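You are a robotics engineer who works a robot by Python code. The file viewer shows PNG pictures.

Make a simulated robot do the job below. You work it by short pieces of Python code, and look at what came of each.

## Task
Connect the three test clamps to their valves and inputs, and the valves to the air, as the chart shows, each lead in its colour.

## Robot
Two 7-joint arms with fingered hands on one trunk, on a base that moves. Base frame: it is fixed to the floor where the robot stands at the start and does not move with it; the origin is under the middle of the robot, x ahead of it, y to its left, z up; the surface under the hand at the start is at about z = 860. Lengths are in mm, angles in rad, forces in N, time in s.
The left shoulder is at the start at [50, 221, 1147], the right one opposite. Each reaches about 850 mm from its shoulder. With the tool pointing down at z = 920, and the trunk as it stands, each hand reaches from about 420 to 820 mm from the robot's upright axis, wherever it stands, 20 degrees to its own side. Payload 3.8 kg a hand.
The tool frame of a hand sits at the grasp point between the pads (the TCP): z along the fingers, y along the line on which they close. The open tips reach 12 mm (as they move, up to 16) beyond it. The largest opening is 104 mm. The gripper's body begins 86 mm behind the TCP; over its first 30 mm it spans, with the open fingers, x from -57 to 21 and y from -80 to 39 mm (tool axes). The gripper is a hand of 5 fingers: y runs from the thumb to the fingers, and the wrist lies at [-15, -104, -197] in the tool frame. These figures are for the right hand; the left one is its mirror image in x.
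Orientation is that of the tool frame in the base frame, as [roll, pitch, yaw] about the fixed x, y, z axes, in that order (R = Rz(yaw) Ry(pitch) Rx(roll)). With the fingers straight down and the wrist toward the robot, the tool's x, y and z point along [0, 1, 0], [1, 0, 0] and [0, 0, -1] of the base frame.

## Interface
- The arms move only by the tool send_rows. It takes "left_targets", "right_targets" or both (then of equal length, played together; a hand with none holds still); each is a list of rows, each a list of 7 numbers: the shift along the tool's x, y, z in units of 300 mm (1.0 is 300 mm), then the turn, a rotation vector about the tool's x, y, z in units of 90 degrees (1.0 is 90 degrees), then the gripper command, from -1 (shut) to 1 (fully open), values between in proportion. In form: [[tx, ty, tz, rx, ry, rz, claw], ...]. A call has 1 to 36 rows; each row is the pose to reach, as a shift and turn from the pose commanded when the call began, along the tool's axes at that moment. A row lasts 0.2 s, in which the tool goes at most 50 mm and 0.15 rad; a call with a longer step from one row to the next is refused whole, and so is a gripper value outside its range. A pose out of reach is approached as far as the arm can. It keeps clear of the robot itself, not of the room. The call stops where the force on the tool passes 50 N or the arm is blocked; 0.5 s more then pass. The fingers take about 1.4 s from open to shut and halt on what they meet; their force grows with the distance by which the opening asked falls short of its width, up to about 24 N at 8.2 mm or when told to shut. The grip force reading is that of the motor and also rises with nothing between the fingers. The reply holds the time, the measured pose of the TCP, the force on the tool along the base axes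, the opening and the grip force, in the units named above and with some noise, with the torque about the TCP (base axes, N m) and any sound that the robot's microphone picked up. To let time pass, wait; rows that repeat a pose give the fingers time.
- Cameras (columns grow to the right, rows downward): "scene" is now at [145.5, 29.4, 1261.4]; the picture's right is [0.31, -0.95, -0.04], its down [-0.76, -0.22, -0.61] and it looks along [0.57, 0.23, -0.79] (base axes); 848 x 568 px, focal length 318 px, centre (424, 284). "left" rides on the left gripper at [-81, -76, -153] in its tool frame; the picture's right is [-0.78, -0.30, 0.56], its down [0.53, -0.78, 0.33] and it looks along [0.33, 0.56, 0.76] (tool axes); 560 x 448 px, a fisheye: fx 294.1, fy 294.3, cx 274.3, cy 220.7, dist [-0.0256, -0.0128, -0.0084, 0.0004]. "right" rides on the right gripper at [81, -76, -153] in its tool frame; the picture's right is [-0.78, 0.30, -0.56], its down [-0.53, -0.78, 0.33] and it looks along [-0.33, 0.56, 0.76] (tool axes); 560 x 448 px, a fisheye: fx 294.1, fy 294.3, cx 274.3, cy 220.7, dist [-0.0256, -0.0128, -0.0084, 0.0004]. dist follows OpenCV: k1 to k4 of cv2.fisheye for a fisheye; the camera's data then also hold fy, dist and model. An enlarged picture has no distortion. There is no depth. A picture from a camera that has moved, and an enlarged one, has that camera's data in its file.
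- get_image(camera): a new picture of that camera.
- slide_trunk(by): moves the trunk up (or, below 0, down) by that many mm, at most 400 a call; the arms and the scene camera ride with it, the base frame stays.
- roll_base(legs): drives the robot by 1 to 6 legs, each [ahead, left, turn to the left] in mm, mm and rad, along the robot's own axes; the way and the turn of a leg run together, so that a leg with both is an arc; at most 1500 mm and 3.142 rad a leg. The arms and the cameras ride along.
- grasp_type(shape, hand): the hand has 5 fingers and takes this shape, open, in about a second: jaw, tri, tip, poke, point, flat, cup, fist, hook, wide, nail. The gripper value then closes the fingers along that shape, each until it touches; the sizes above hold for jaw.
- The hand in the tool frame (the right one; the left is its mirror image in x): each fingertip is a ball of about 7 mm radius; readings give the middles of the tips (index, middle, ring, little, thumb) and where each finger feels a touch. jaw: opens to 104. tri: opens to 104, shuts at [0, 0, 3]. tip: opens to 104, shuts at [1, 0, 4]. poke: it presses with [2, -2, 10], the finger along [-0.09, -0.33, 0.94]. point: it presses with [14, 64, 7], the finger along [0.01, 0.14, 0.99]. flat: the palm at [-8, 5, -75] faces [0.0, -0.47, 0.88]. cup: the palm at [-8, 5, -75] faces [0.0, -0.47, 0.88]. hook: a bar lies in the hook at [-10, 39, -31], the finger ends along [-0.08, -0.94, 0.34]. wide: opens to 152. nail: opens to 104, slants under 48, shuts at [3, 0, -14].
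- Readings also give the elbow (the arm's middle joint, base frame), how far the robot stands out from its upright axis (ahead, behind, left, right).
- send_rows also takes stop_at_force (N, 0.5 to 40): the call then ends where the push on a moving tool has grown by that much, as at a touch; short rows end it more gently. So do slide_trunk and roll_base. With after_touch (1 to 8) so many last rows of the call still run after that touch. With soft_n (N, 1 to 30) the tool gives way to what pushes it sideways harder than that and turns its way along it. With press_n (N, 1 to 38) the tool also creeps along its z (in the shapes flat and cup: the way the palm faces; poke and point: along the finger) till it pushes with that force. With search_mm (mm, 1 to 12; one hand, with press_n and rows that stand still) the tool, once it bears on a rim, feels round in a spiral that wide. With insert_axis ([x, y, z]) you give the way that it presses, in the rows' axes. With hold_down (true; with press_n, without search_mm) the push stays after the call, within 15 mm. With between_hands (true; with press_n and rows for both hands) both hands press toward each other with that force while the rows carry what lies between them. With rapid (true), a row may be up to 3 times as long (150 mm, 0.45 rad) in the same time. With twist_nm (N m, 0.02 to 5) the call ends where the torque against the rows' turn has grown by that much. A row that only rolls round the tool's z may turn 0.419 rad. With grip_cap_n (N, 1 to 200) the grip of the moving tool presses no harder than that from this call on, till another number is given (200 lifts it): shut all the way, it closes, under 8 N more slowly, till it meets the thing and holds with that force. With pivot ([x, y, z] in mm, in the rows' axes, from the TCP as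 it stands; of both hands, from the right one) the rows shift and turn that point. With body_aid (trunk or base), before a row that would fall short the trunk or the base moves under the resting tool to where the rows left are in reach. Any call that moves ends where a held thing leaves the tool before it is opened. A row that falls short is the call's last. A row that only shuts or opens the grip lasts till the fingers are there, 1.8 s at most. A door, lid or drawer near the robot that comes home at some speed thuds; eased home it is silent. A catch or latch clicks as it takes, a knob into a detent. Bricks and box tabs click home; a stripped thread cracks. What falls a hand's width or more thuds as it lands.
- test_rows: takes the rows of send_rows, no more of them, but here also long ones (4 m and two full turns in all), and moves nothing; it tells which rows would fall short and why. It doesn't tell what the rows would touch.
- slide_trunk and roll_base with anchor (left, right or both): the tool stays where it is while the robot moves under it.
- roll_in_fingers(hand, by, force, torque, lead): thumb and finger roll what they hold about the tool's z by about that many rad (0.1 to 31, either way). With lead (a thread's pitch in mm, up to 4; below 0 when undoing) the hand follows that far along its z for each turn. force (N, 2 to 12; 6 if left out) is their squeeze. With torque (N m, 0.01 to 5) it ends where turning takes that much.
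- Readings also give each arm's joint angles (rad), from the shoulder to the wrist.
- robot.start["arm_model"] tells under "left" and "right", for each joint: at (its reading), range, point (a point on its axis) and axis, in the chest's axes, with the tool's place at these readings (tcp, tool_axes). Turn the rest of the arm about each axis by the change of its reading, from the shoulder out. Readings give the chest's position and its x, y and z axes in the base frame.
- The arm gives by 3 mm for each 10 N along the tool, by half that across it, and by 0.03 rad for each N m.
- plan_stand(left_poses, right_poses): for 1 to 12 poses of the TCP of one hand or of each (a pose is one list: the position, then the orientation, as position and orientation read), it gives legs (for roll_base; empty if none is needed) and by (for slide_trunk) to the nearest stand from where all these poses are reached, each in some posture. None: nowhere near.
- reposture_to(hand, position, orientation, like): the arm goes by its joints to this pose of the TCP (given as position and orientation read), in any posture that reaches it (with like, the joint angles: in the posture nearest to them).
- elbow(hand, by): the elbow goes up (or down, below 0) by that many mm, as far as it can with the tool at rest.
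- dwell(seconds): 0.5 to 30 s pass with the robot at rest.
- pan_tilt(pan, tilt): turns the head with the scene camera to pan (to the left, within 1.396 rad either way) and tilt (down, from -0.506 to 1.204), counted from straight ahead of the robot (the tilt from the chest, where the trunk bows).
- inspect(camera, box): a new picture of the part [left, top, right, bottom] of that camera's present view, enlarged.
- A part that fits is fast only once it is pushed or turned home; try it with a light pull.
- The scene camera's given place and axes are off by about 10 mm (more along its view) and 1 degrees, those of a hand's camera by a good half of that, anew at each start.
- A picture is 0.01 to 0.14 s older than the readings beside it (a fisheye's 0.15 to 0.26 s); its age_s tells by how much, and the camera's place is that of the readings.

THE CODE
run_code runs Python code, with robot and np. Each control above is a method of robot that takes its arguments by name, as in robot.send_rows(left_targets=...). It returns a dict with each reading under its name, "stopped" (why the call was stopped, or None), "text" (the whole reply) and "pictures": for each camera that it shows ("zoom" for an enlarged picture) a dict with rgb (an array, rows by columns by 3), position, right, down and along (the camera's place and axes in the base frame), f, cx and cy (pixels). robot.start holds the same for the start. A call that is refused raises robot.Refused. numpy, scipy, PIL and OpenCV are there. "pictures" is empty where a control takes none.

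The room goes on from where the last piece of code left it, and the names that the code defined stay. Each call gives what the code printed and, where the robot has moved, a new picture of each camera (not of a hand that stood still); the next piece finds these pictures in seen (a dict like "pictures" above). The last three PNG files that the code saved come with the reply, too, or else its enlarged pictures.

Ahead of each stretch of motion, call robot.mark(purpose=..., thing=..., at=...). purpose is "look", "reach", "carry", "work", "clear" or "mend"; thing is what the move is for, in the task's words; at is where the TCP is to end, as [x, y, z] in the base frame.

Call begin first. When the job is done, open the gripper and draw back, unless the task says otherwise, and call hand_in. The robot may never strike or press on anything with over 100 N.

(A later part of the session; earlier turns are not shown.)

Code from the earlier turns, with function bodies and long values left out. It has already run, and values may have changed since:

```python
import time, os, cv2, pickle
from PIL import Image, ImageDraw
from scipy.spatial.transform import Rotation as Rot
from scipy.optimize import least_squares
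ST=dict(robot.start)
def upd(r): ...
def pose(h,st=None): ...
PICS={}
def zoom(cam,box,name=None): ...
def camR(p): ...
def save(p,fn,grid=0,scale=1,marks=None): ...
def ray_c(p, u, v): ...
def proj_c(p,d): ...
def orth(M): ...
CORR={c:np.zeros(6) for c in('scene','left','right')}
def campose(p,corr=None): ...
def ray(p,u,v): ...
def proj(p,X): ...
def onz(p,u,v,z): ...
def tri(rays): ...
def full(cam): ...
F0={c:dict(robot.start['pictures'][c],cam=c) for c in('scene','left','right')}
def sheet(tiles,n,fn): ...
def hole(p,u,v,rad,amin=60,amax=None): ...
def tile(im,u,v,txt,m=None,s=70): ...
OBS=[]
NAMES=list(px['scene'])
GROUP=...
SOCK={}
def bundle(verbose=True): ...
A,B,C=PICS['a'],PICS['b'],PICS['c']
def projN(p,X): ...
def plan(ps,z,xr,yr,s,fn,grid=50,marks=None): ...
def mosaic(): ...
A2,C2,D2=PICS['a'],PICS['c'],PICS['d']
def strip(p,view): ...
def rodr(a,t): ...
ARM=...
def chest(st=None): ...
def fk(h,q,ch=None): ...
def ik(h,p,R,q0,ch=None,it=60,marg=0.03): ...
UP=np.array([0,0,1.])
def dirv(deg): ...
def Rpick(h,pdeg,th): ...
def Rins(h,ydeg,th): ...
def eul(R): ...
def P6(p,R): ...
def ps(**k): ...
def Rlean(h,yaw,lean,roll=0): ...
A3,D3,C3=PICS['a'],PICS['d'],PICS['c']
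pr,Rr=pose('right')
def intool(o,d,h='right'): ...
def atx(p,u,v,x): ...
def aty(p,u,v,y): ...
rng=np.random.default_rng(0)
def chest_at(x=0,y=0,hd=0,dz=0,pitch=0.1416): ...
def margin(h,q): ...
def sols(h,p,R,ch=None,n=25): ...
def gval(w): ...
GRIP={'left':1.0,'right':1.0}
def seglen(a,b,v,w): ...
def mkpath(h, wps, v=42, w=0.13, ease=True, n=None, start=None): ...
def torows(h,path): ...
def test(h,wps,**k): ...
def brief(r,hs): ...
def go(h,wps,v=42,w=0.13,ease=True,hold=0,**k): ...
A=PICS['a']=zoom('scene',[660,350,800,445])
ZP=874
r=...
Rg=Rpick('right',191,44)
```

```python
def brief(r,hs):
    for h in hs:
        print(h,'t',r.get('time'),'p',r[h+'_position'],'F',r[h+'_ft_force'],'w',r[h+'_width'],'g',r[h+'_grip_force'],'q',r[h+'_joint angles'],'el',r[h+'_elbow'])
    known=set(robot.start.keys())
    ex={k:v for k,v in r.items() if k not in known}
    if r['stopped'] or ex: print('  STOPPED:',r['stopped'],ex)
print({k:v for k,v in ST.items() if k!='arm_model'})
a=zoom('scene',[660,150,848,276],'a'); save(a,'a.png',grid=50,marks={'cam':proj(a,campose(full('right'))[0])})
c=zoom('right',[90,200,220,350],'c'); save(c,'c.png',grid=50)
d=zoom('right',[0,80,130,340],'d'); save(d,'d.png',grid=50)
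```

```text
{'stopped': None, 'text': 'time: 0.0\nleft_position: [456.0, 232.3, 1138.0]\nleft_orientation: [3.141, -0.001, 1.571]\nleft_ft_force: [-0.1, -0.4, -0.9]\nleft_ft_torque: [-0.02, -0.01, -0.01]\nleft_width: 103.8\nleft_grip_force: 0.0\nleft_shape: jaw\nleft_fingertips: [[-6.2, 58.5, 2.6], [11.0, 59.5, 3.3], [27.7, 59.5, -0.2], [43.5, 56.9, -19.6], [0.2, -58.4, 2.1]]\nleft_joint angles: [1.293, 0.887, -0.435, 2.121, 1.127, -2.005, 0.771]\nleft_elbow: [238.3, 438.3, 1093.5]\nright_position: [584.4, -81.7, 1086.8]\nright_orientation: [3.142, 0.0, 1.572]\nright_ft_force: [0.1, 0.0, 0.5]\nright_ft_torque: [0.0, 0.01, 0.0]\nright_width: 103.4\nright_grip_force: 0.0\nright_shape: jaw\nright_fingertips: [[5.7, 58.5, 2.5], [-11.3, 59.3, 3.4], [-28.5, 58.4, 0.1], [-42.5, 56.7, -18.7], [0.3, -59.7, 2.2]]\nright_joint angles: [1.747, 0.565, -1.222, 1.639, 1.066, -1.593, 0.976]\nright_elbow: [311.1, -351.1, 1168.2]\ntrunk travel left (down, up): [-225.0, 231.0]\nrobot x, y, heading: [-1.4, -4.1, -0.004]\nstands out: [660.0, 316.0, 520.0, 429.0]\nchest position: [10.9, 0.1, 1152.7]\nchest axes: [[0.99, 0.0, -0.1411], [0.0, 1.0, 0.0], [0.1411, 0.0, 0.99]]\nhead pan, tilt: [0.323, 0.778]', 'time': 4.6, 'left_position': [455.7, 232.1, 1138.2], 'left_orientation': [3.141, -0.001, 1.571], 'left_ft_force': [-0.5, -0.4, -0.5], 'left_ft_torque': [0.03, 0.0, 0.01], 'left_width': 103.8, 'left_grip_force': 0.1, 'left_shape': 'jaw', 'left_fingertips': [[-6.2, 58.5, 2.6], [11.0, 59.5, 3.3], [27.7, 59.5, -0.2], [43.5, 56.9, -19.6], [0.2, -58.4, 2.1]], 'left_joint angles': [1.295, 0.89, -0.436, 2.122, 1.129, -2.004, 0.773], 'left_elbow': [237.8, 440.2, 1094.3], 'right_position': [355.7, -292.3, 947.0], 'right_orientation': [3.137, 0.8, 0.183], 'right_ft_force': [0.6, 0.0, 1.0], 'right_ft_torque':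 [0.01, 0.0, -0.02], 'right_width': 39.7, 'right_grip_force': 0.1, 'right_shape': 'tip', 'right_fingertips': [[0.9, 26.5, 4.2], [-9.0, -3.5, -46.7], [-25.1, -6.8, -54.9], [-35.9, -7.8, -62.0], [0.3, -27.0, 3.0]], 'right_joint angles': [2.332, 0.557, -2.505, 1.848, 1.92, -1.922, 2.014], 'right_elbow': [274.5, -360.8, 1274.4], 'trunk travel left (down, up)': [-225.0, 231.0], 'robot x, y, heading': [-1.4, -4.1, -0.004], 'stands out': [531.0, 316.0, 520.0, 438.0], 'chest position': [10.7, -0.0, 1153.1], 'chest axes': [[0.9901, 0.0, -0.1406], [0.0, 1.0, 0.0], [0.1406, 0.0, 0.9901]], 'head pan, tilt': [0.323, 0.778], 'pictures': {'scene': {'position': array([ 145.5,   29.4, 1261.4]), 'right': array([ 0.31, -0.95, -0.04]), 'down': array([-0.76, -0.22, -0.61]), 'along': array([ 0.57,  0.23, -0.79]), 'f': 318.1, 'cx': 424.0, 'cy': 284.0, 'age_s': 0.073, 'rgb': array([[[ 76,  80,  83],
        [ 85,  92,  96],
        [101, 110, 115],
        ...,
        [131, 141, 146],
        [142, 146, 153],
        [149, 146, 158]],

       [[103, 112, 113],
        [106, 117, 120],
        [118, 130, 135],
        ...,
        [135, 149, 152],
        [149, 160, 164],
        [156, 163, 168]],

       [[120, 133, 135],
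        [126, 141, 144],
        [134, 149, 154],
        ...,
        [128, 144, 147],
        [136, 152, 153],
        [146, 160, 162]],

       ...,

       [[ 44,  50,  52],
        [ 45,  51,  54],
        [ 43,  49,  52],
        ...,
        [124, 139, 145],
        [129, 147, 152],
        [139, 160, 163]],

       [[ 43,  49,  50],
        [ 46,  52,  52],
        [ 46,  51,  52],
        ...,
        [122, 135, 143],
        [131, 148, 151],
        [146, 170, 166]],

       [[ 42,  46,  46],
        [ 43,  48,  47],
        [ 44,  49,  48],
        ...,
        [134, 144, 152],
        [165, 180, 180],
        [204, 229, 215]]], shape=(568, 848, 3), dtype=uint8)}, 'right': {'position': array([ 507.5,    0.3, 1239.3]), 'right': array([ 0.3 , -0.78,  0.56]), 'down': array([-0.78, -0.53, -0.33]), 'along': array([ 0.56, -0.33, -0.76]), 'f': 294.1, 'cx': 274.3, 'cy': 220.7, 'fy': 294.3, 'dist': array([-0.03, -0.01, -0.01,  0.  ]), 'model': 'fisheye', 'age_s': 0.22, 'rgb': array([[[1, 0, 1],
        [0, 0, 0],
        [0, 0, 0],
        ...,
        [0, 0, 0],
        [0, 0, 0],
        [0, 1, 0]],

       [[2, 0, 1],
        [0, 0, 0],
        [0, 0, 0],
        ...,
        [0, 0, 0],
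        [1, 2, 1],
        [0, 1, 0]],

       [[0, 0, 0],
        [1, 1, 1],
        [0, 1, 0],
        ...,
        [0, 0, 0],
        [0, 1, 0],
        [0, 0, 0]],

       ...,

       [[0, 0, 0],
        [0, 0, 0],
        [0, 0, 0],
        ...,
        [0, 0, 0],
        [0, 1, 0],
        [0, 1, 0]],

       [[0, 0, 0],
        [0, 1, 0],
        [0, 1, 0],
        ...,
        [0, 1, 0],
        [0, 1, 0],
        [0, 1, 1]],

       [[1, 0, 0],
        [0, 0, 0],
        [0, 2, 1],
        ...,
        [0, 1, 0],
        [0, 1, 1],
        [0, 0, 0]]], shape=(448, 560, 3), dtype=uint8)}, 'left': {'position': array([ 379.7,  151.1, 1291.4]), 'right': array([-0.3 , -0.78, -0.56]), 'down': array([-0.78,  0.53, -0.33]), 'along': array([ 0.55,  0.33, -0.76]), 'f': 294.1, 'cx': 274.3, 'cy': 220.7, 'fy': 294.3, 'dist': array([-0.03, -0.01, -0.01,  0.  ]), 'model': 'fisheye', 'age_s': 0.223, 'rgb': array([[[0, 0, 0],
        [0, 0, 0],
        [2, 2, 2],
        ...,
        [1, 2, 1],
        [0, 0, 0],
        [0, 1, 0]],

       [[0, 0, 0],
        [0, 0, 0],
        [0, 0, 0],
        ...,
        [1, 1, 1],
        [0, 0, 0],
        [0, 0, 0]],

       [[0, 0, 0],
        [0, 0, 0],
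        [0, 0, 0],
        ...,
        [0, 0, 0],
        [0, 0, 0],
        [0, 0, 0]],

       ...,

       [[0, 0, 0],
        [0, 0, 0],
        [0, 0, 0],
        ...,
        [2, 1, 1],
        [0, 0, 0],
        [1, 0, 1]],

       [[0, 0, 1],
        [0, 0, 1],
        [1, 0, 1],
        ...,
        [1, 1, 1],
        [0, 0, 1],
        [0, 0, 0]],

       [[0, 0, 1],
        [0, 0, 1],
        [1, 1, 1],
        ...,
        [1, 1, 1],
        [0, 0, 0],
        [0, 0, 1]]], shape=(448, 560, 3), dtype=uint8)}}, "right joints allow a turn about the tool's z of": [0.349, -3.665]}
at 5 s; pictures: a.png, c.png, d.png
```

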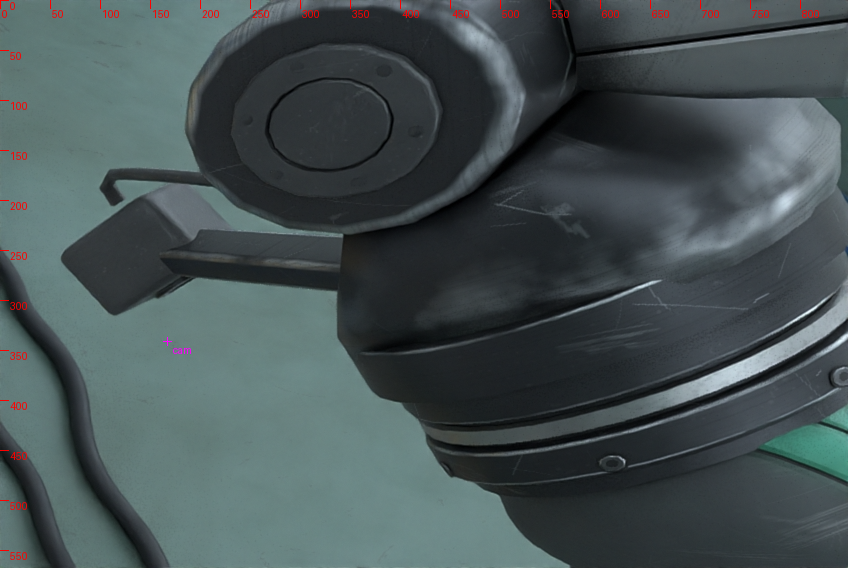

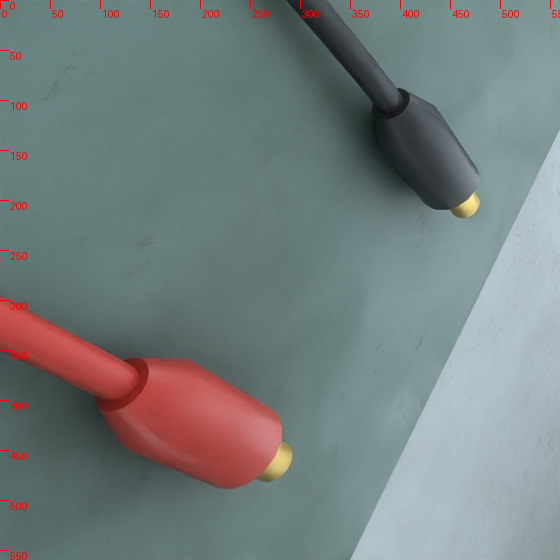

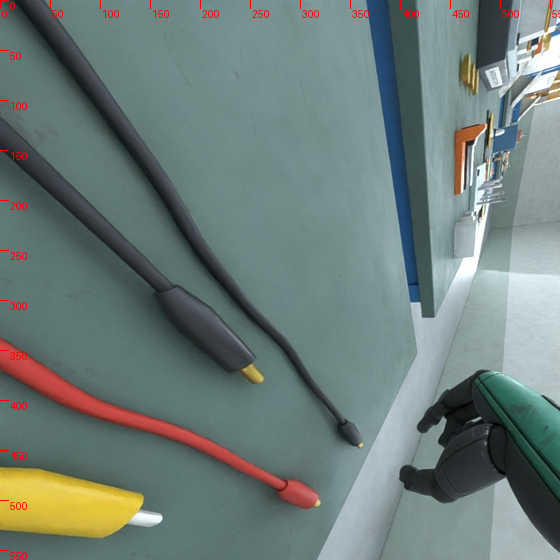

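```python
for k in('text','pictures','arm_model','stopped'): ST.pop(k,None)
from scipy.ndimage import map_coordinates, gaussian_filter
SHAPE={'air':np.array([8.0,26.5,37.0,4.5,3.8,13.5,2.8]),'el':np.array([8.0,26.5,37.0,4.0,2.6,13.5,1.8])} # rb,L1,L,rr,rp,Lp,rtip
def frame(a):
    a=a/np.linalg.norm(a); t=np.array([0,1.,0]) if abs(a[1])<0.8 else np.array([1.,0,0]); e1=np.cross(t,a); e1/=np.linalg.norm(e1); return np.array([e1,np.cross(a,e1),a]).T
def knots(sh):
    rb,L1,L,rr,rp,Lp,rt=sh
    return np.array([[rb,0],[rb,-L1],[rr,-L],[rp,0],[rp,Lp-2.0],[rt,Lp]])
NC=40; ANG=np.arange(NC)*2*np.pi/NC
def circ(sh):
    k=knots(sh); return np.stack([k[:,0,None]*np.cos(ANG),k[:,0,None]*np.sin(ANG),k[:,1,None]+0*ANG],-1).reshape(-1,3)
def pj(p,X,cp=None):
    o,R=cp or campose(p); d=(X-o)@R
    return np.stack([p['cx']+p['f']*d[...,0]/d[...,2],p['cy']+p['f']*d[...,1]/d[...,2]],-1)
def outline(p,c,Fm,sh,step=4):
    L=circ(sh); U=pj(p,c+L@Fm.T); o,_=campose(p); front=(o-c)@Fm[:,2]>0
    H=[]
    for ids in (np.arange(0,3*NC),np.arange(3*NC,6*NC)):
        hh=ids[cv2.convexHull(U[ids].astype(np.float32),returnPoints=False).ravel()]; H.append(hh)
    out=[]
    for s,hh in enumerate(H):
        cen=U[hh].mean(0); oth=U[H[1-s]].astype(np.float32); acc=0
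        for i,j in zip(hh,np.roll(hh,-1)):
            e=U[j]-U[i]; l=np.linalg.norm(e)
            if l<1e-6: continue
            n=np.array([e[1],-e[0]])/l; n*=np.sign(n@(U[i]-cen))
            ts=np.arange(acc,l,step); acc=(acc-l)%step
            if i//NC==2 and j//NC==2: continue
            for t in ts/l:
                u=U[i]+t*e; ins=cv2.pointPolygonTest(oth,(float(u[0]),float(u[1])),True)>-1.5
                if ins and ((s==0 and front) or (s==1 and not front)): continue
                out.append((i,j,t,u[0],u[1],n[0],n[1],s))
    return np.array(out).reshape(-1,8)
def edges(p,ol,rng_):
    if 'g' not in p: p['g']=gaussian_filter(np.sqrt(np.asarray(p['rgb']).astype(np.float32))*16,(1,1,0))
    g=p['g']; ts=np.arange(-rng_-1,rng_+1.01,0.5); u=ol[:,3:5]; n=ol[:,5:7]; tg=np.stack([-n[:,1],n[:,0]],1)
    prof=0
    for k in(-2,0,2):
        P=u[:,None]+ts[None,:,None]*n[:,None]+k*tg[:,None]
        prof=prof+np.stack([map_coordinates(g[...,ch],[P[...,1],P[...,0]],order=1,mode='nearest') for ch in range(3)],-1)/3
    d=prof[:,4:]-prof[:,:-4]; dm=d.mean(2,keepdims=True)
    G=np.sqrt((dm[...,0]**2)*1.5+4*((d-dm)**2).sum(2)); t=ts[2:-2]
    W=np.minimum(G,25+0.2*G)*np.exp(-0.5*(t/rng_)**2); b=W.argmax(1); st=G[np.arange(len(b)),b]
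    H,Wd=g.shape[:2]; ok=(b>0)&(b<len(t)-1)&(st>3.5)&(u[:,0]>3)&(u[:,1]>3)&(u[:,0]<Wd-4)&(u[:,1]<H-4)
    return u+t[b][:,None]*n,np.where(ok,np.minimum(st/12,1),0)
def fitplug(ps,c,a,sh,rngs=(4,3,2,1.5,1,0.8,0.6),prior=(10,0.3),zfix=None,fshape=False,mask=None):
    c0=np.array(c,float);a0=np.array(a,float)/np.linalg.norm(a); c=c0.copy(); Fm=frame(a0); sh=sh.copy(); sh0=sh.copy()
    for rg in rngs:
        D=[]
        for p in ps:
            cp=campose(p); sc=p['f']/((c-cp[0])@cp[1][:,2]); ol=outline(p,c,Fm,sh,step=max(2,sc*0.7))
            if mask is not None and len(ol): ol=ol[~mask(p,ol,c,Fm,sh)]
            if len(ol)<3: continue
            e,w=edges(p,ol,max(rg*sc,2.5)); D.append((p,cp,sc,ol,e,w))
        def f(x,raw=False):
            cc=c+x[:3]; F2=Fm@Rot.from_rotvec([x[3],x[4],0]).as_matrix(); s2=sh+x[5:] if fshape else sh; L=circ(s2); out=[]
            for p,cp,sc,ol,e,w in D:
                Xl=L[ol[:,0].astype(int)]*(1-ol[:,2:3])+L[ol[:,1].astype(int)]*ol[:,2:3]
                out.append(((pj(p,cc+Xl@F2.T,cp)-e)*ol[:,5:7]).sum(1)/sc*(1 if raw else w/(0.25*rg))[...,] if not raw else (((pj(p,cc+Xl@F2.T,cp)-e)*ol[:,5:7]).sum(1)/sc)[w>0.3])
            if raw: return out
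            out+=[(cc-c0)/prior[0],(F2[:,2]-a0)/prior[1]]
            if zfix is not None: out.append([(cc[2]-zfix)/0.3,F2[2,2]/0.01])
            if fshape: out.append((s2-sh0)/1.0)
            return np.concatenate(out)
        s=least_squares(f,np.zeros(12 if fshape else 5),loss='cauchy'); res=f(s.x,True)
        c=c+s.x[:3]; Fm=Fm@Rot.from_rotvec([s.x[3],s.x[4],0]).as_matrix()
        if fshape: sh=sh+s.x[5:]
    return c,Fm[:,2],sh,[(len(r),round(float(np.median(np.abs(r))),2) if len(r) else None) for r in res]
def look(cam,X,mm=45,F=None):
    F=F or full(cam); u,v=proj(F,X); o,_=campose(F); w=mm/np.linalg.norm(X-o)*F['f']
    W,H=(848,568) if cam=='scene' else (560,448)
    if not(0<u<W and 0<v<H): return None
    if cam=='scene':
        w=max(w*1.3,47); wx,wy=w*1.49,w
    else: wx=wy=max(w,36)
    wx=min(wx,W/2);wy=min(wy,H/2)
    l=min(max(u-wx,0),W-2*wx); t=min(max(v-wy,0),H-2*wy)
    return zoom(cam,[l,t,l+2*wx,t+2*wy])
def show(ps,plugs,fn='v.png',mm=40,size=400,marks=None,X=None):
    T=[]
    for p in ps:
        cen=X if X is not None else plugs[0][0]-10*plugs[0][1]; cp=campose(p); sc=p['f']/((cen-cp[0])@cp[1][:,2]); u=pj(p,cen); k=size/(2*mm*sc)
        M=np.array([[k,0,size/2-k*u[0]],[0,k,size/2-k*u[1]]]); im=cv2.warpAffine((255*(np.asarray(p['rgb'])/255.)**0.75).astype(np.uint8),M,(size,size),flags=cv2.INTER_CUBIC)
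        for c,a,sh in plugs:
            for q in outline(p,c,frame(a),sh,step=5/k)[:,3:5]: cv2.circle(im,tuple(np.round(M@np.r_[q,1]).astype(int).tolist()),1,(255,0,255),-1)
        for nme,q in (marks or {}).items():
            w=tuple(np.round(M@np.r_[pj(p,np.array(q,float)),1]).astype(int).tolist()); cv2.drawMarker(im,w,(0,255,0),cv2.MARKER_CROSS,8,1); cv2.putText(im,str(nme),(w[0]+5,w[1]-3),0,.4,(0,255,0),1)
        T.append(im)
    Image.fromarray(np.hstack(T)).save(fn)
c0=np.array([339,-294,876.]); a0=dirv(191)
Fs,Fr=full('scene'),full('right')
pS=look('scene',c0-10*a0,F=Fs); pR=look('right',c0-10*a0,F=Fr)
out=[]
for p in (pS,pR):
    z=fitplug([p],c0,a0,SHAPE['air'],zfix=876,rngs=(8,6,4,3,2,1.5,1,.8,.6)); print(z); out.append(z[:3])
z=fitplug([pS,pR],out[0][0],out[0][1],SHAPE['air'],fshape=True,rngs=(6,4,3,2,1.5,1,.8,.6)); print(z)
show([pS,pR],[z[:3]])
```

```text
(array([ 338.74, -293.64,  876.02]), array([-0.98, -0.17,  0.02]), array([ 8. , 26.5, 37. ,  4.5,  3.8, 13.5,  2.8]), [(202, 0.09)])
(array([ 340.64, -299.83,  868.31]), array([-0.98, -0.19, -0.  ]), array([ 8. , 26.5, 37. ,  4.5,  3.8, 13.5,  2.8]), [(135, 0.05)])
(array([ 342.13, -299.11,  869.27]), array([-0.98, -0.2 , -0.02]), array([ 8.16, 25.5 , 36.89,  4.14,  4.02, 13.01,  3.41]), [(214, 0.05), (135, 0.12)])
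at 5 s; pictures: v.png
```

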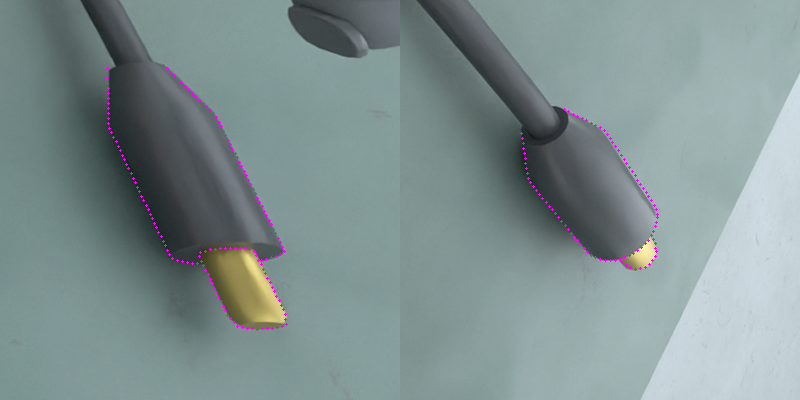

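```python
SHAPE['air']=np.array([8.1,25.7,37,4.15,4.0,13.0,3.3]); SHAPE['el']=np.array([8.1,25.7,37,4.15,2.8,13.0,2.1])
PL={'K2n':([339,-294],191,'air'),'Rn':([344,-219],190,'air'),'K1n':([461.5,-240],191,'air'),'Y1n':([433,-169.6],191,'el'),'B1n':([462,-120.4],195,'air'),
'K2f':([819,-206],10,'air'),'Rf':([822.5,-135],10,'air'),'K1f':([941.6,-152],10,'air'),'Y1f':([912.6,-82.6],10,'el'),'B1f':([934.5,-1.6],10,'air'),'Y3r':([1024,-234],-88,'el')}
OBS=[o for o in OBS if o[0] in NAMES]; SOCK={k:SOCK[k] for k in NAMES}
T=[]
def addplug(k,p,view,c,a,sh,zf=None,rngs=(5,4,3,2,1.5,1,.8,.6)):
    c,a,_,q=fitplug([p],c,a,sh,rngs=rngs,prior=(8,0.1))
    m=c-10*a; u=pj(p,m); OBS.append((k,{a_:b for a_,b in strip(p,view).items() if a_!='g'},u[0],u[1])); SOCK.setdefault(k,m); GROUP[k]='T'
    show([p],[(c,a,sh)],'_t.npy.png',size=200); T.append(np.array(Image.open('_t.npy.png'))); cv2.putText(T[-1],k+str(view),(2,12),0,.4,(255,0,0),1); os.remove('_t.npy.png')
    return c,a,q
for k,(xy,d,t) in PL.items():
    c=np.r_[xy,876.];a=dirv(d)
    addplug(k,look('scene',c-10*a,F=Fs),('scene',1),c,a,SHAPE[t])
    if k in('K1n','Y1n','B1n'): addplug(k,C,('right',0),c,a,SHAPE[t])
    if k in('Rf','K1f','Y1f','B1f','Y3r'): addplug(k,C2,('right',0),c,a,SHAPE[t])
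    if k in('K2f','Rf','K1f','Y1f','B1f','Y3r'): addplug(k,D2,('left',0),c,a,SHAPE[t])
    if k in('K2n','Rn','K1n'):
        c1=c+[3,-5,-7]; addplug(k,look('right',c1-10*a,F=Fr),('right',1),c1,a,SHAPE[t])
sheet(T,7,'t.png')
```

```text
at 5 s; pictures: t.png
```

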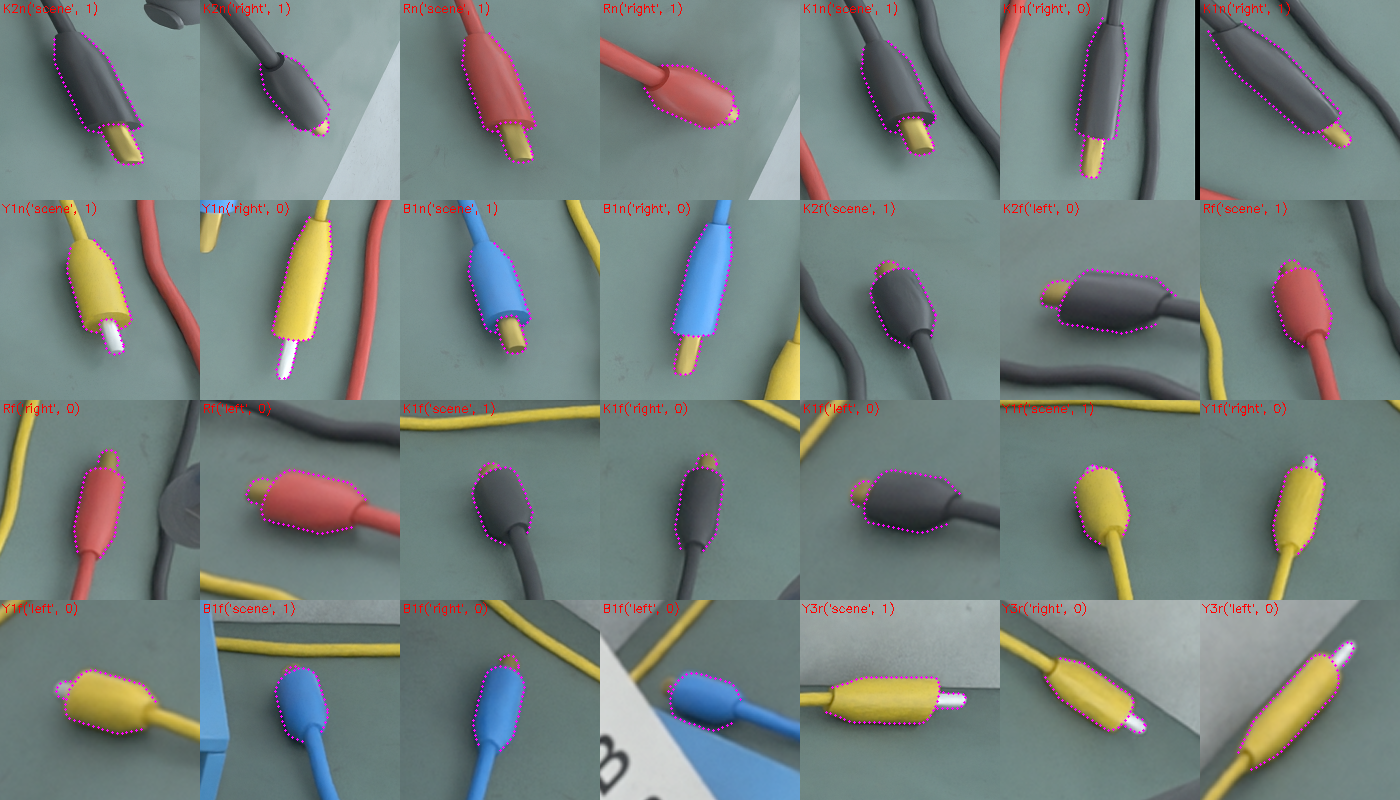

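```python
from scipy.sparse import lil_matrix
def bundle(verbose=True,sv=(0.5,0.0015)):
    global VW
    cams=['scene','left','right']; views=sorted({p['view'] for n,p,u,v in OBS}); gs=['V','I','S','C','T']
    names=[k for k in SOCK]
    x0=np.concatenate([np.concatenate([CORR[c] for c in cams]),np.concatenate([SOCK[k] for k in names]),np.zeros(6*len(views))])
    idx={k:i for i,k in enumerate(names)}
    pre=[(idx[n],cams.index(p['cam']),views.index(p['view']),np.array(p['position']),orth(camR(p)),ray_c(p,u,v)) for n,p,u,v in OBS]
    I,Cc,V,P,Rr,D=[np.array([a[i] for a in pre]) for i in range(6)]
    GI=[[idx[k] for k in names if GROUP.get(k)==g] for g in gs]
    def f(x,raw=False):
        c=x[:18].reshape(3,6); X=x[18:18+3*len(names)].reshape(-1,3); vw=x[18+3*len(names):].reshape(-1,6)
        cc=c[Cc]+vw[V]
        o=P+np.einsum('nij,nj->ni',Rr,cc[:,:3]); d=np.einsum('nij,nj->ni',Rr,Rot.from_rotvec(cc[:,3:]).apply(D))
        e=X[I]-o; L=np.linalg.norm(e,axis=1,keepdims=True); res=np.cross(e/L,d)
        if raw: return res*L
        out=[(res/0.0006).ravel(),c[0,:3]/[6,6,10],c[0,3:]/0.012,c[1:,:3].ravel()/4,c[1:,3:].ravel()/0.007,vw[:,:3].ravel()/sv[0],vw[:,3:].ravel()/sv[1]]
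        for g,ii in zip(gs,GI):
            z=X[ii,2]; out.append((z-z.mean())/(0.3 if g=='T' else 0.1))
        out.append([(X[idx['OUT'],2]-925)/30])
        return np.concatenate(out)
    s=least_squares(f,x0,loss='soft_l1',f_scale=2,x_scale='jac')
    for i,c in enumerate(cams): CORR[c]=s.x[6*i:6*i+6]
    for k in names: SOCK[k]=s.x[18+3*idx[k]:21+3*idx[k]]
    VW=dict(zip(views,s.x[18+3*len(names):].reshape(-1,6)))
    e=np.linalg.norm(f(s.x,True),axis=1)
    for c in cams: print(c,CORR[c][:3],np.degrees(CORR[c][3:]))
    if verbose:
        for k in names: print(k,SOCK[k],e[I==idx[k]].max().round(2),end=' | ')
        print()
        for v in views[-6:]: print(v,VW[v][:3],np.degrees(VW[v][3:]))
    return s,e
s,e=bundle()
print(np.linalg.norm(SOCK['S1']-SOCK['C1']),np.linalg.norm(SOCK['S1']-SOCK['S3']),np.linalg.norm(SOCK['1A']-SOCK['3A']),np.linalg.norm(SOCK['IN1']-SOCK['IN3']))
z=fitplug([pS,pR],SOCK['K2n']+10*a0,a0,SHAPE['air'],fshape=True); print(z)
```

```text
scene [  1.63   5.31 -12.05] [-0.57  0.17  0.29]
left [-0.35 -1.86  4.51] [-0.18 -0.39  0.21]
right [1.86 1.36 0.07] [-0.05 -0.01 -0.45]
OUT [284.67 371.16 925.  ] 0.0 | P [530.5  323.69 927.55] 0.06 | 1B [562.52 278.24 927.55] 0.04 | 2B [571.65 228.53 927.53] 0.43 | 3B [580.89 178.81 927.55] 0.09 | 1A [516.73 269.74 927.55] 0.12 | 2A [526.01 220.09 927.55] 0.04 | 3A [535.09 170.35 927.55] 0.12 | IN1 [574.32  92.31 919.41] 0.06 | IN2 [582.07  50.53 919.41] 0.09 | IN3 [589.76   8.84 919.4 ] 0.18 | S1 [425.99 294.07 921.36] 0.13 | O1 [371.3  283.9  921.53] 0.03 | C1 [316.67 273.73 921.53] 0.07 | S2 [447.08 179.83 921.37] 0.1 | O2 [392.37 169.66 921.53] 0.01 | C2 [337.76 159.58 921.53] 0.01 | S3 [468.21  65.58 921.36] 0.11 | O3 [413.51  55.48 921.53] 0.06 | C3 [358.89  45.39 921.52] 0.05 | K2n [ 347.68 -300.02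  869.04] 0.06 | Rn [ 352.94 -224.5   869.02] 0.09 | K1n [ 473.35 -246.07  869.01] 0.17 | Y1n [ 444.28 -174.38  869.08] 0.05 | B1n [ 472.9  -123.06  869.09] 0.06 | K2f [ 811.94 -212.82  869.09] 0.28 | Rf [ 819.33 -142.52  869.05] 0.06 | K1f [ 937.71 -158.27  869.05] 0.26 | Y1f [909.98 -88.56 869.09] 0.3 | B1f [931.82  -7.55 868.98] 0.85 | Y3r [1029.06 -228.92  869.05] 0.25 | 
('left', 0) [-0.01 -0.03  0.06] [-0.01 -0.02  0.01]
('right', 0) [ 0.02 -0.02 -0.01] [ 0.02  0.01 -0.03]
('right', 1) [0.01 0.04 0.01] [-0.02 -0.01  0.01]
('scene', 0) [-0.05  0.01  0.05] [ 0.   -0.01  0.03]
('scene', 1) [ 0.06  0.02 -0.07] [-0.01  0.01 -0.03]
111.19102663710386 232.36329088487088 101.07626722494737 84.88860320258375
(array([ 337.84, -301.87,  868.61]), array([-0.98, -0.18,  0.  ]), array([ 8.15, 26.17, 37.02,  4.19,  3.98, 12.99,  3.32]), [(213, 0.05), (138, 0.08)])
at 5 s; pictures: none, as the robot has not moved
```

```python
PC={'right':np.array([0.6,0,3.7]),'left':np.array([-0.6,0,3.7])}
def tips(h):
    p,R=pose(h); f=np.array(ST[h+'_fingertips']); return p+f[[0,4]]@R.T
c,a,_,_=z; a=a*[1,1,0]; a/=np.linalg.norm(a); pdeg=np.degrees(np.arctan2(a[1],a[0]))
TH=42
Rg=Rpick('right',pdeg,TH); g=c-17*a; g[2]=869.6
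tg=g-Rg@PC['right']
robot.mark(purpose='reach',thing='black lead, near plug',at=tg.tolist())
r=go('right',[(tg+[0,0,25],Rg,gval(34)),(tg+[0,0,3],Rg,gval(34),12)])
print(tips('right'),g)
Fs,Fr=full('scene'),full('right')
ps_=[look('scene',g,F=Fs),look('right',g,F=Fr)]
z=fitplug(ps_,c,a,SHAPE['air'],rngs=(2,1.5,1,.8,.6)); print(z)
t=tips('right'); show(ps_,[z[:3]],marks={'i':t[0],'t':t[1]},size=500,mm=45)
```

```text
right t 5.9 p [356.7, -295.2, 873.0] F [0.0, -0.6, -0.3] w 31.3 g 0.0 q [2.133, 0.499, -2.529, 1.742, 1.868, -1.82, 2.019] el [302.4, -344.8, 1236.6]
  STOPPED: None {"right joints allow a turn about the tool's z of": [0.524, -3.665]}
  err [-0.17  3.18 -2.52] [0.11 0.15 0.22]
[[ 358.08 -319.56  870.14]
 [ 350.07 -271.71  870.56]] [ 354.56 -298.8   869.6 ]
(array([ 337.51, -301.33,  869.06]), array([-0.98, -0.19, -0.  ]), array([ 8.1 , 25.7 , 37.  ,  4.15,  4.  , 13.  ,  3.3 ]), [(201, 0.05), (84, 0.29)])
at 6 s; pictures: scene, right, v.png
```

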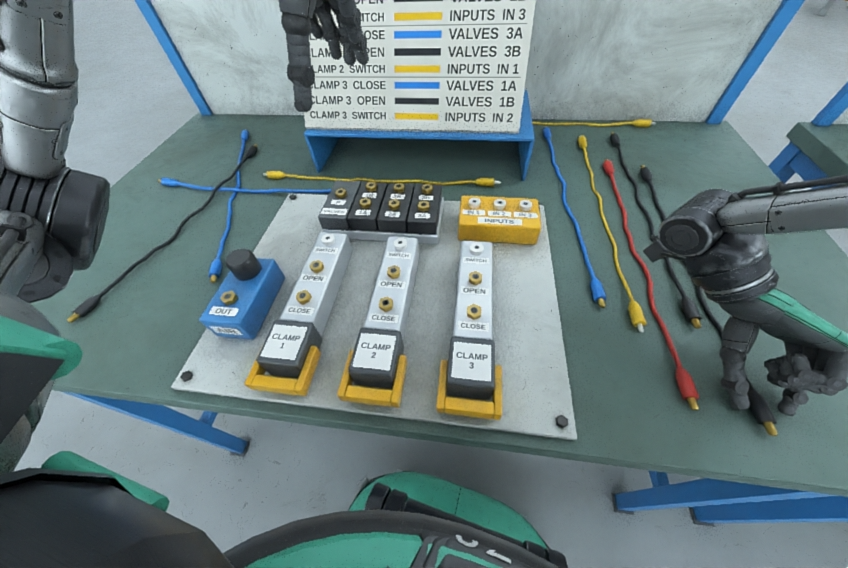

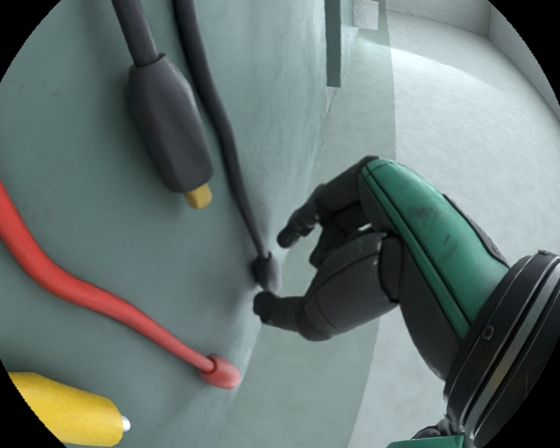

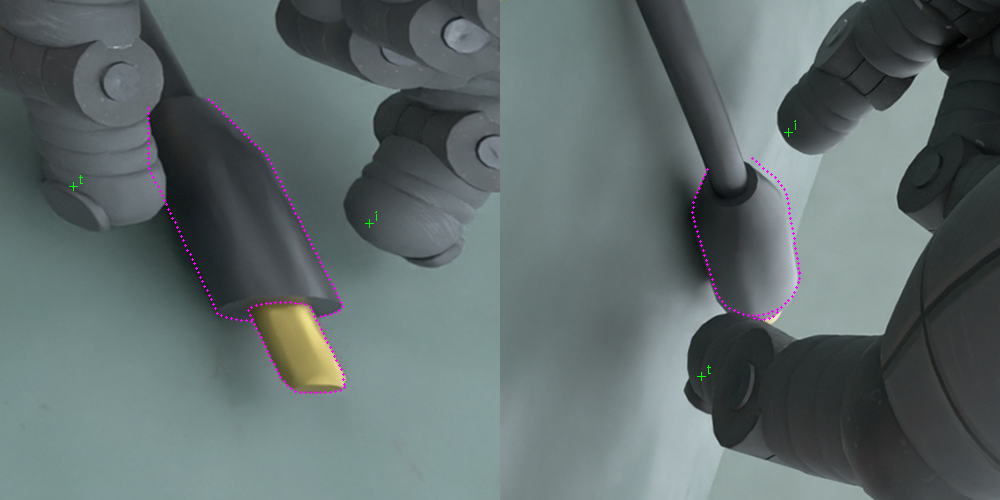

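```python
for F in (F0['right'],F0['left'],pR,Fr,seen['right'] ):
    p,R=F['tool'] if 'tool' in F else pose('right'); print(R.T@(np.array(F['position'])-p), (R.T@orth(camR(F))).round(4).tolist(), F['position'],F['age_s'])
print(robot.get_image(camera='right')['text'])
print(fk('right',ST['right_joint angles'])[0],ST['right_position'],ST['chest position'],ST['chest axes'],ST['right_fingertips'])
print(Fs['position'],Fs['along'])
for k in ('O3','IN3','P','C1'):
    p=look('scene',SOCK[k],F=Fs); u=pj(p,SOCK[k]); h=hole(p,u[0],u[1],30); print(k,u,h[:2],p['f'])
```

```text
[  82.09  -76.86 -152.47] [[-0.7779, -0.5329, -0.3332], [0.2944, -0.7774, 0.5559], [-0.5552, 0.3343, 0.7616]] [ 507.5    0.3 1239.3] 0.22
[ -81.03  -76.23 -153.53] [[-0.7766, 0.5345, 0.3334], [-0.2975, -0.7778, 0.5537], [0.5553, 0.3308, 0.763]] [ 379.7  151.1 1291.4] 0.223
[  83.38  -75.96 -152.37] [[-0.7761, -0.5351, -0.3337], [0.2959, -0.7762, 0.5568], [-0.5569, 0.3334, 0.7607]] [ 506.1 -186.5  993.1] 0.225
[  80.91  -76.88 -152.17] [[-0.7752, -0.537, -0.3327], [0.2979, -0.7752, 0.5571], [-0.5571, 0.3327, 0.7609]] [ 507.  -188.9  914.5] 0.236
[  80.91  -76.88 -152.17] [[-0.7752, -0.537, -0.3327], [0.2979, -0.7752, 0.5571], [-0.5571, 0.3327, 0.7609]] [ 507.  -188.9  914.5] 0.236
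taken
[ 357.17 -294.37  873.09] [356.7, -295.2, 873.0] [11.1, 0.3, 1152.8] [[0.9902, 0.0, -0.1398], [0.0, 1.0, 0.0], [0.1398, 0.0, 0.9902]] [[0.0, 24.2, 4.2], [-9.0, -3.5, -46.7], [-25.1, -6.8, -54.9], [-35.9, -7.8, -62.0], [0.4, -24.3, 3.3]]
[ 145.    29.3 1262.7] [ 0.57  0.23 -0.79]
O3 [421.5  284.76] (np.float64(422.1880781089414), np.float64(285.15313463514906)) 1921.9
IN3 [423.09 281.4 ] (np.float64(423.22327044025155), np.float64(280.95283018867923)) 1921.9
P [425.82 281.05] (np.float64(425.8099352051836), np.float64(281.36933045356375)) 1921.9
C1 [421.41 285.31] (np.float64(421.1133525456292), np.float64(286.42843419788665)) 1921.9
at 6 s; pictures: 196_zoom.png, 197_zoom.png, 198_zoom.png
```

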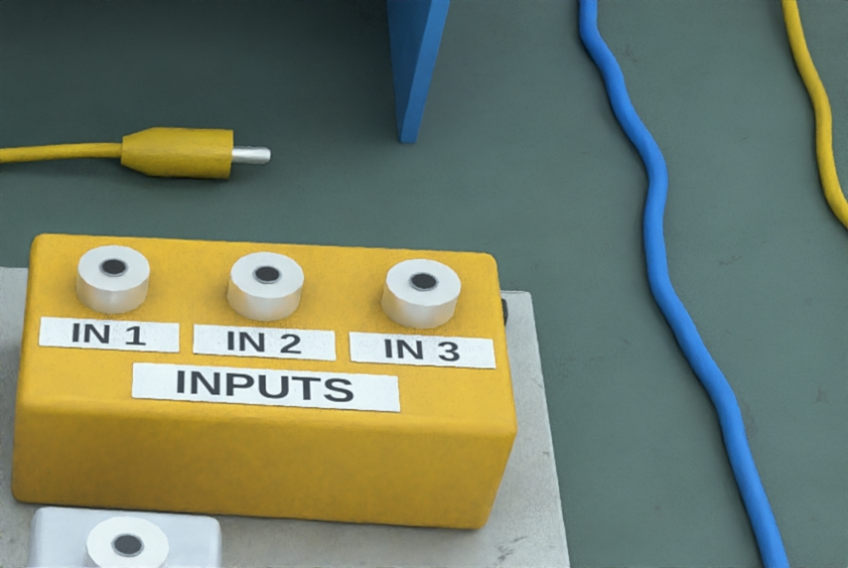

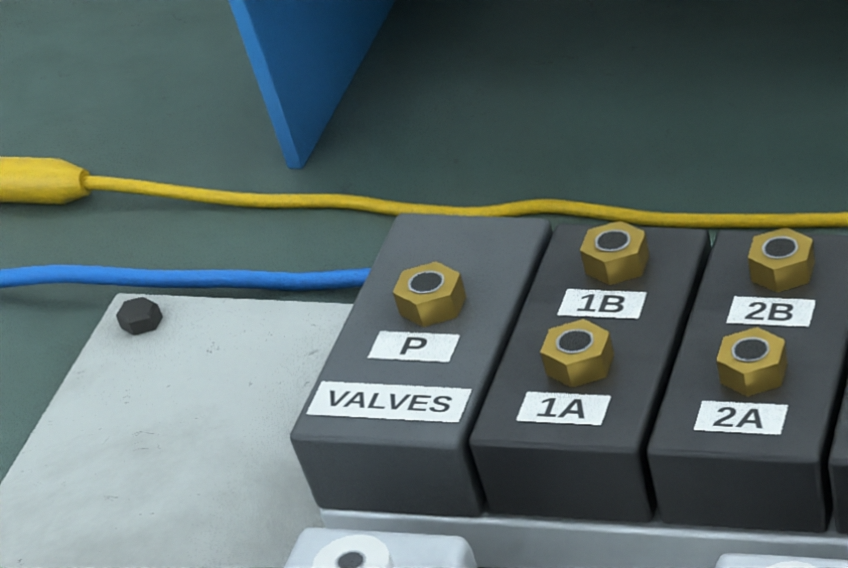

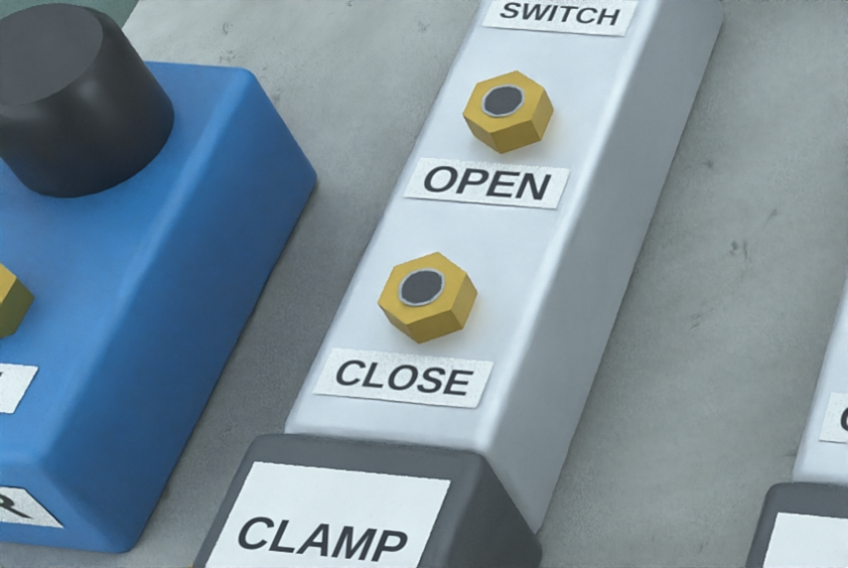

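```python
print('index tip',tri([(Rr.T@(o-pr),Rr.T@d) for o,d in (ray(A3,201,315),ray(D3,200,292),ray(C3,93,159))]))
print('thumb tip',tri([(Rr.T@(o-pr),Rr.T@d) for o,d in (ray(A3,232,479),ray(D3,403,315),ray(C3,39,334))]))
CMD={h:pose(h) for h in('left','right')}
def rel(h,ds,g=None,**k):
    # ds: list of base-frame shifts from the commanded pose
    p,R=pose(h); g=GRIP[h] if g is None else g
    gs=g if isinstance(g,(list,tuple)) else [g]*len(ds)
    rows=[[float(x) for x in np.r_[R.T@np.array(d,float)/300,0,0,0,gg]] for d,gg in zip(ds,gs)]
    r=upd(robot.send_rows(**{h+'_targets':rows},**k)); GRIP[h]=gs[-1]; brief(r,[h]); return r
def brief(r,hs):
    for h in hs:
        print(h,'t',r.get('time'),'p',r[h+'_position'],'F',r[h+'_ft_force'],'w',r[h+'_width'],'g',r[h+'_grip_force'],'q',r[h+'_joint angles'],'el',r[h+'_elbow'])
    known=set(robot.start.keys())
    ex={k:v for k,v in r.items() if k not in known and 'allow a turn' not in k}
    if r['stopped'] or ex: print('  STOPPED:',r['stopped'],ex)
d=np.array([0.3,-2.2,0])
r=rel('right',[d+[0,0,-k] for k in (1,2,3,4,5,6)],stop_at_force=2.0)
print(tips('right'))
```

```text
index tip (array([-1.57, 63.91,  1.97]), [0.6809953918703557, 0.4594219713892215, 0.2352607875504696])
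thumb tip (array([ -2.24, -55.56,  -0.15]), [0.7090712010538136, 0.8952821305603901, 1.498848142922195])
right t 7.2 p [357.2, -298.4, 870.3] F [-0.5, -0.2, 0.8] w 34.3 g 0.1 q [2.128, 0.503, -2.532, 1.738, 1.859, -1.815, 2.018] el [300.8, -348.3, 1230.8]
  STOPPED: stopped in row 4 (right hand): the force on the tool changed by as much as was asked; the commanded pose now lies on the row's line, as far along as the tool got {'right_touch': [None, None, None, None, [4.0, -29.0, 12.4]], 'stopped in row 4 (right hand)': "the force on the tool changed by as much as was asked; the commanded pose now lies on the row's line, as far along as the tool got"}
[[ 358.61 -322.75  867.44]
 [ 350.47 -274.02  868.21]]
at 7 s; pictures: scene, right
```

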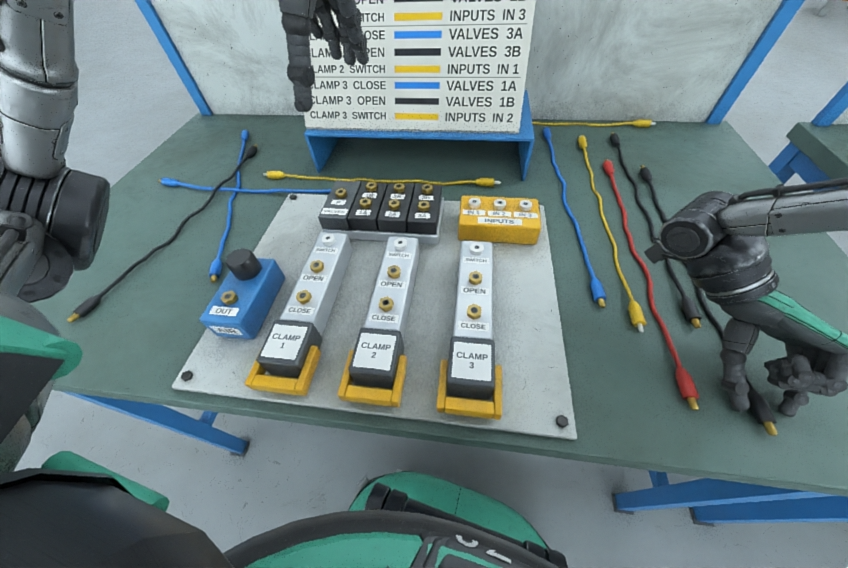

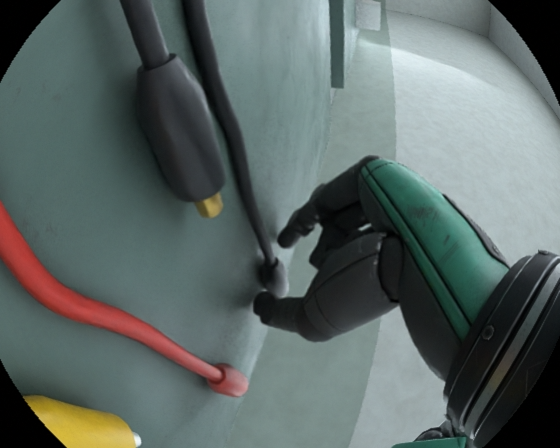

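```python
r=rel('right',[[0,0,0.3]]*2,g=-1)
print(r['right_fingertips'], tips('right'))
Fs,Fr=full('scene'),full('right')
ps_=[look('scene',g,F=Fs),look('right',g,F=Fr)]
z=fitplug(ps_,c,a,SHAPE['air'],rngs=(3,2,1.5,1,.8,.6)); print(z)
t=tips('right'); show(ps_,[z[:3]],marks={'i':t[0],'t':t[1]},size=500,mm=45)
```

```text
right t 9.1 p [358.1, -297.3, 870.8] F [0.4, 0.3, 0.2] w 9.4 g 24.0 q [2.131, 0.506, -2.534, 1.744, 1.859, -1.815, 2.019] el [301.9, -345.2, 1234.3]
  STOPPED: None {'right_touch': [[0.7, 8.2, 4.4], None, None, None, [0.1, -7.4, 1.8]]}
[[1.6, 10.8, 3.1], [-8.3, -3.4, -53.9], [-24.6, -6.9, -62.3], [-35.6, -7.1, -66.6], [-0.8, -12.4, 2.9]] [[ 358.88 -308.12  867.48]
 [ 353.15 -285.61  869.53]]
(array([ 339.34, -304.13,  867.53]), array([-0.94, -0.34, -0.06]), array([ 8.1 , 25.7 , 37.  ,  4.15,  4.  , 13.  ,  3.3 ]), [(110, 0.16), (47, 0.14)])
at 9 s; pictures: scene, right, v.png
```

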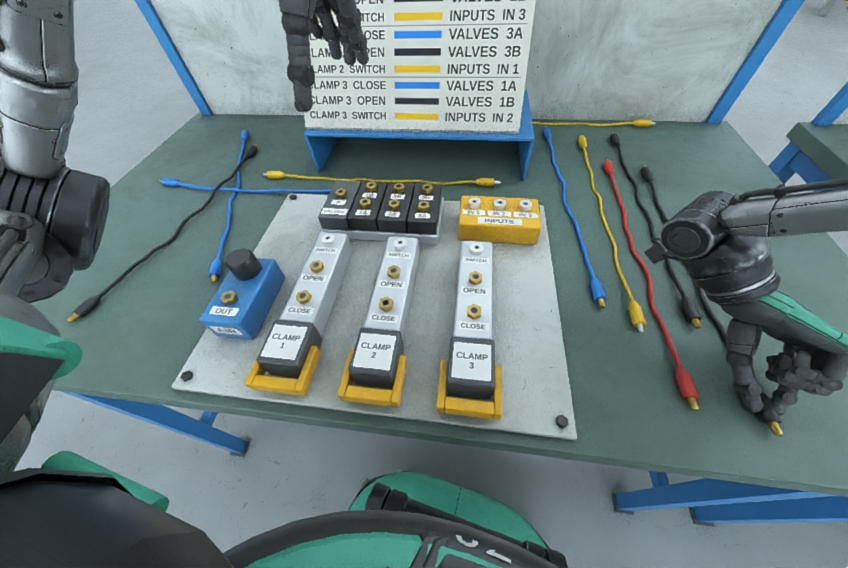

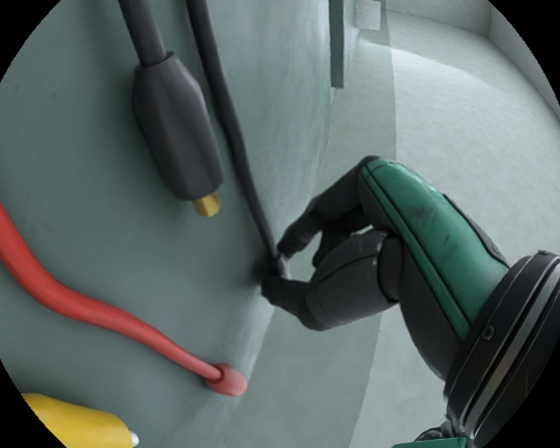

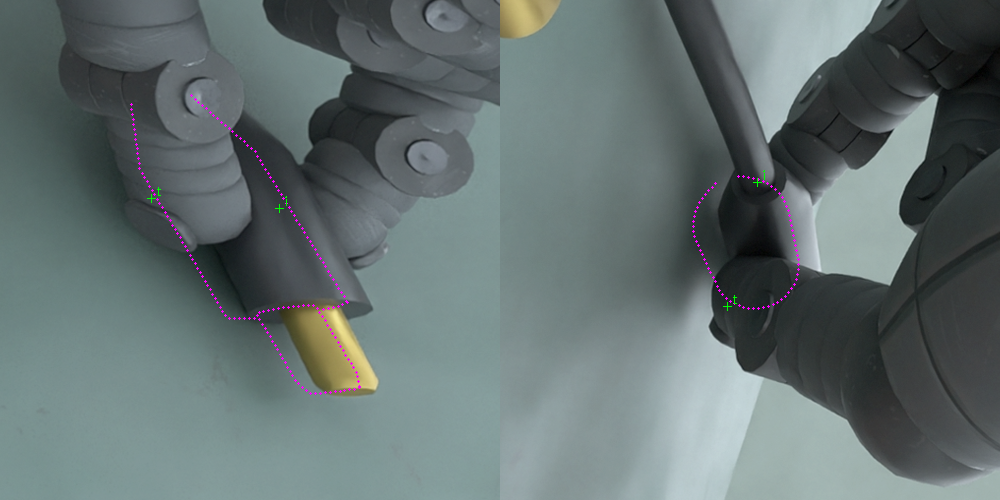

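```python
def go(h,wps,v=42,w=0.13,ease=True,hold=0,**k):
    P=mkpath(h,wps,v,w,ease); P+=[P[-1]]*hold
    while P:
        c,P=P[:36],P[36:]
        r=upd(robot.send_rows(**{h+'_targets':torows(h,c)},**k)); GRIP[h]=c[-1][2]
        if r['stopped']: break
    brief(r,[h]); p,R=pose(h); print('  err',p-c[-1][0],np.degrees(Rot.from_matrix(R@c[-1][1].T).as_rotvec()))
    return r
Ri=Rins('right',30,TH); p0,R0=pose('right')
tg=SOCK['O3']+[-3,2,65]
robot.mark(purpose='carry',thing='black lead to CLAMP 3 OPEN',at=(SOCK['O3']+[0,0,20]).tolist())
W=[(p0+[0,0,30],R0,-1,15),(p0+[10,10,110],R0,-1),(tg+[0,-40,40],Ri,-1),(tg,Ri,-1,25)]
print(test('right',W))
r=go('right',W,hold=1)
```

```text
every row is in reach
right fingertips at the last pose, as now bent (base frame): [[417.0, 66.0, 984.0], [428.0, 19.0, 1021.0], [433.0, 2.0, 1016.0], [439.0, -8.0, 1012.0], [398.0, 51.0, 984.0]]
right t 14.8 p [409.7, 56.8, 985.5] F [0.2, 0.5, -0.1] w 8.6 g 23.5 q [2.005, 0.799, -1.967, 2.114, 1.632, -0.386, 1.018] el [265.9, -410.9, 1207.4]
  STOPPED: None {'right_touch': [[0.8, 8.4, 4.5], None, None, None, [-0.5, -8.2, 2.5]]}
  err [-0.81 -0.68 -1.03] [-0.38  0.2  -0.1 ]
at 15 s; pictures: scene, right
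```

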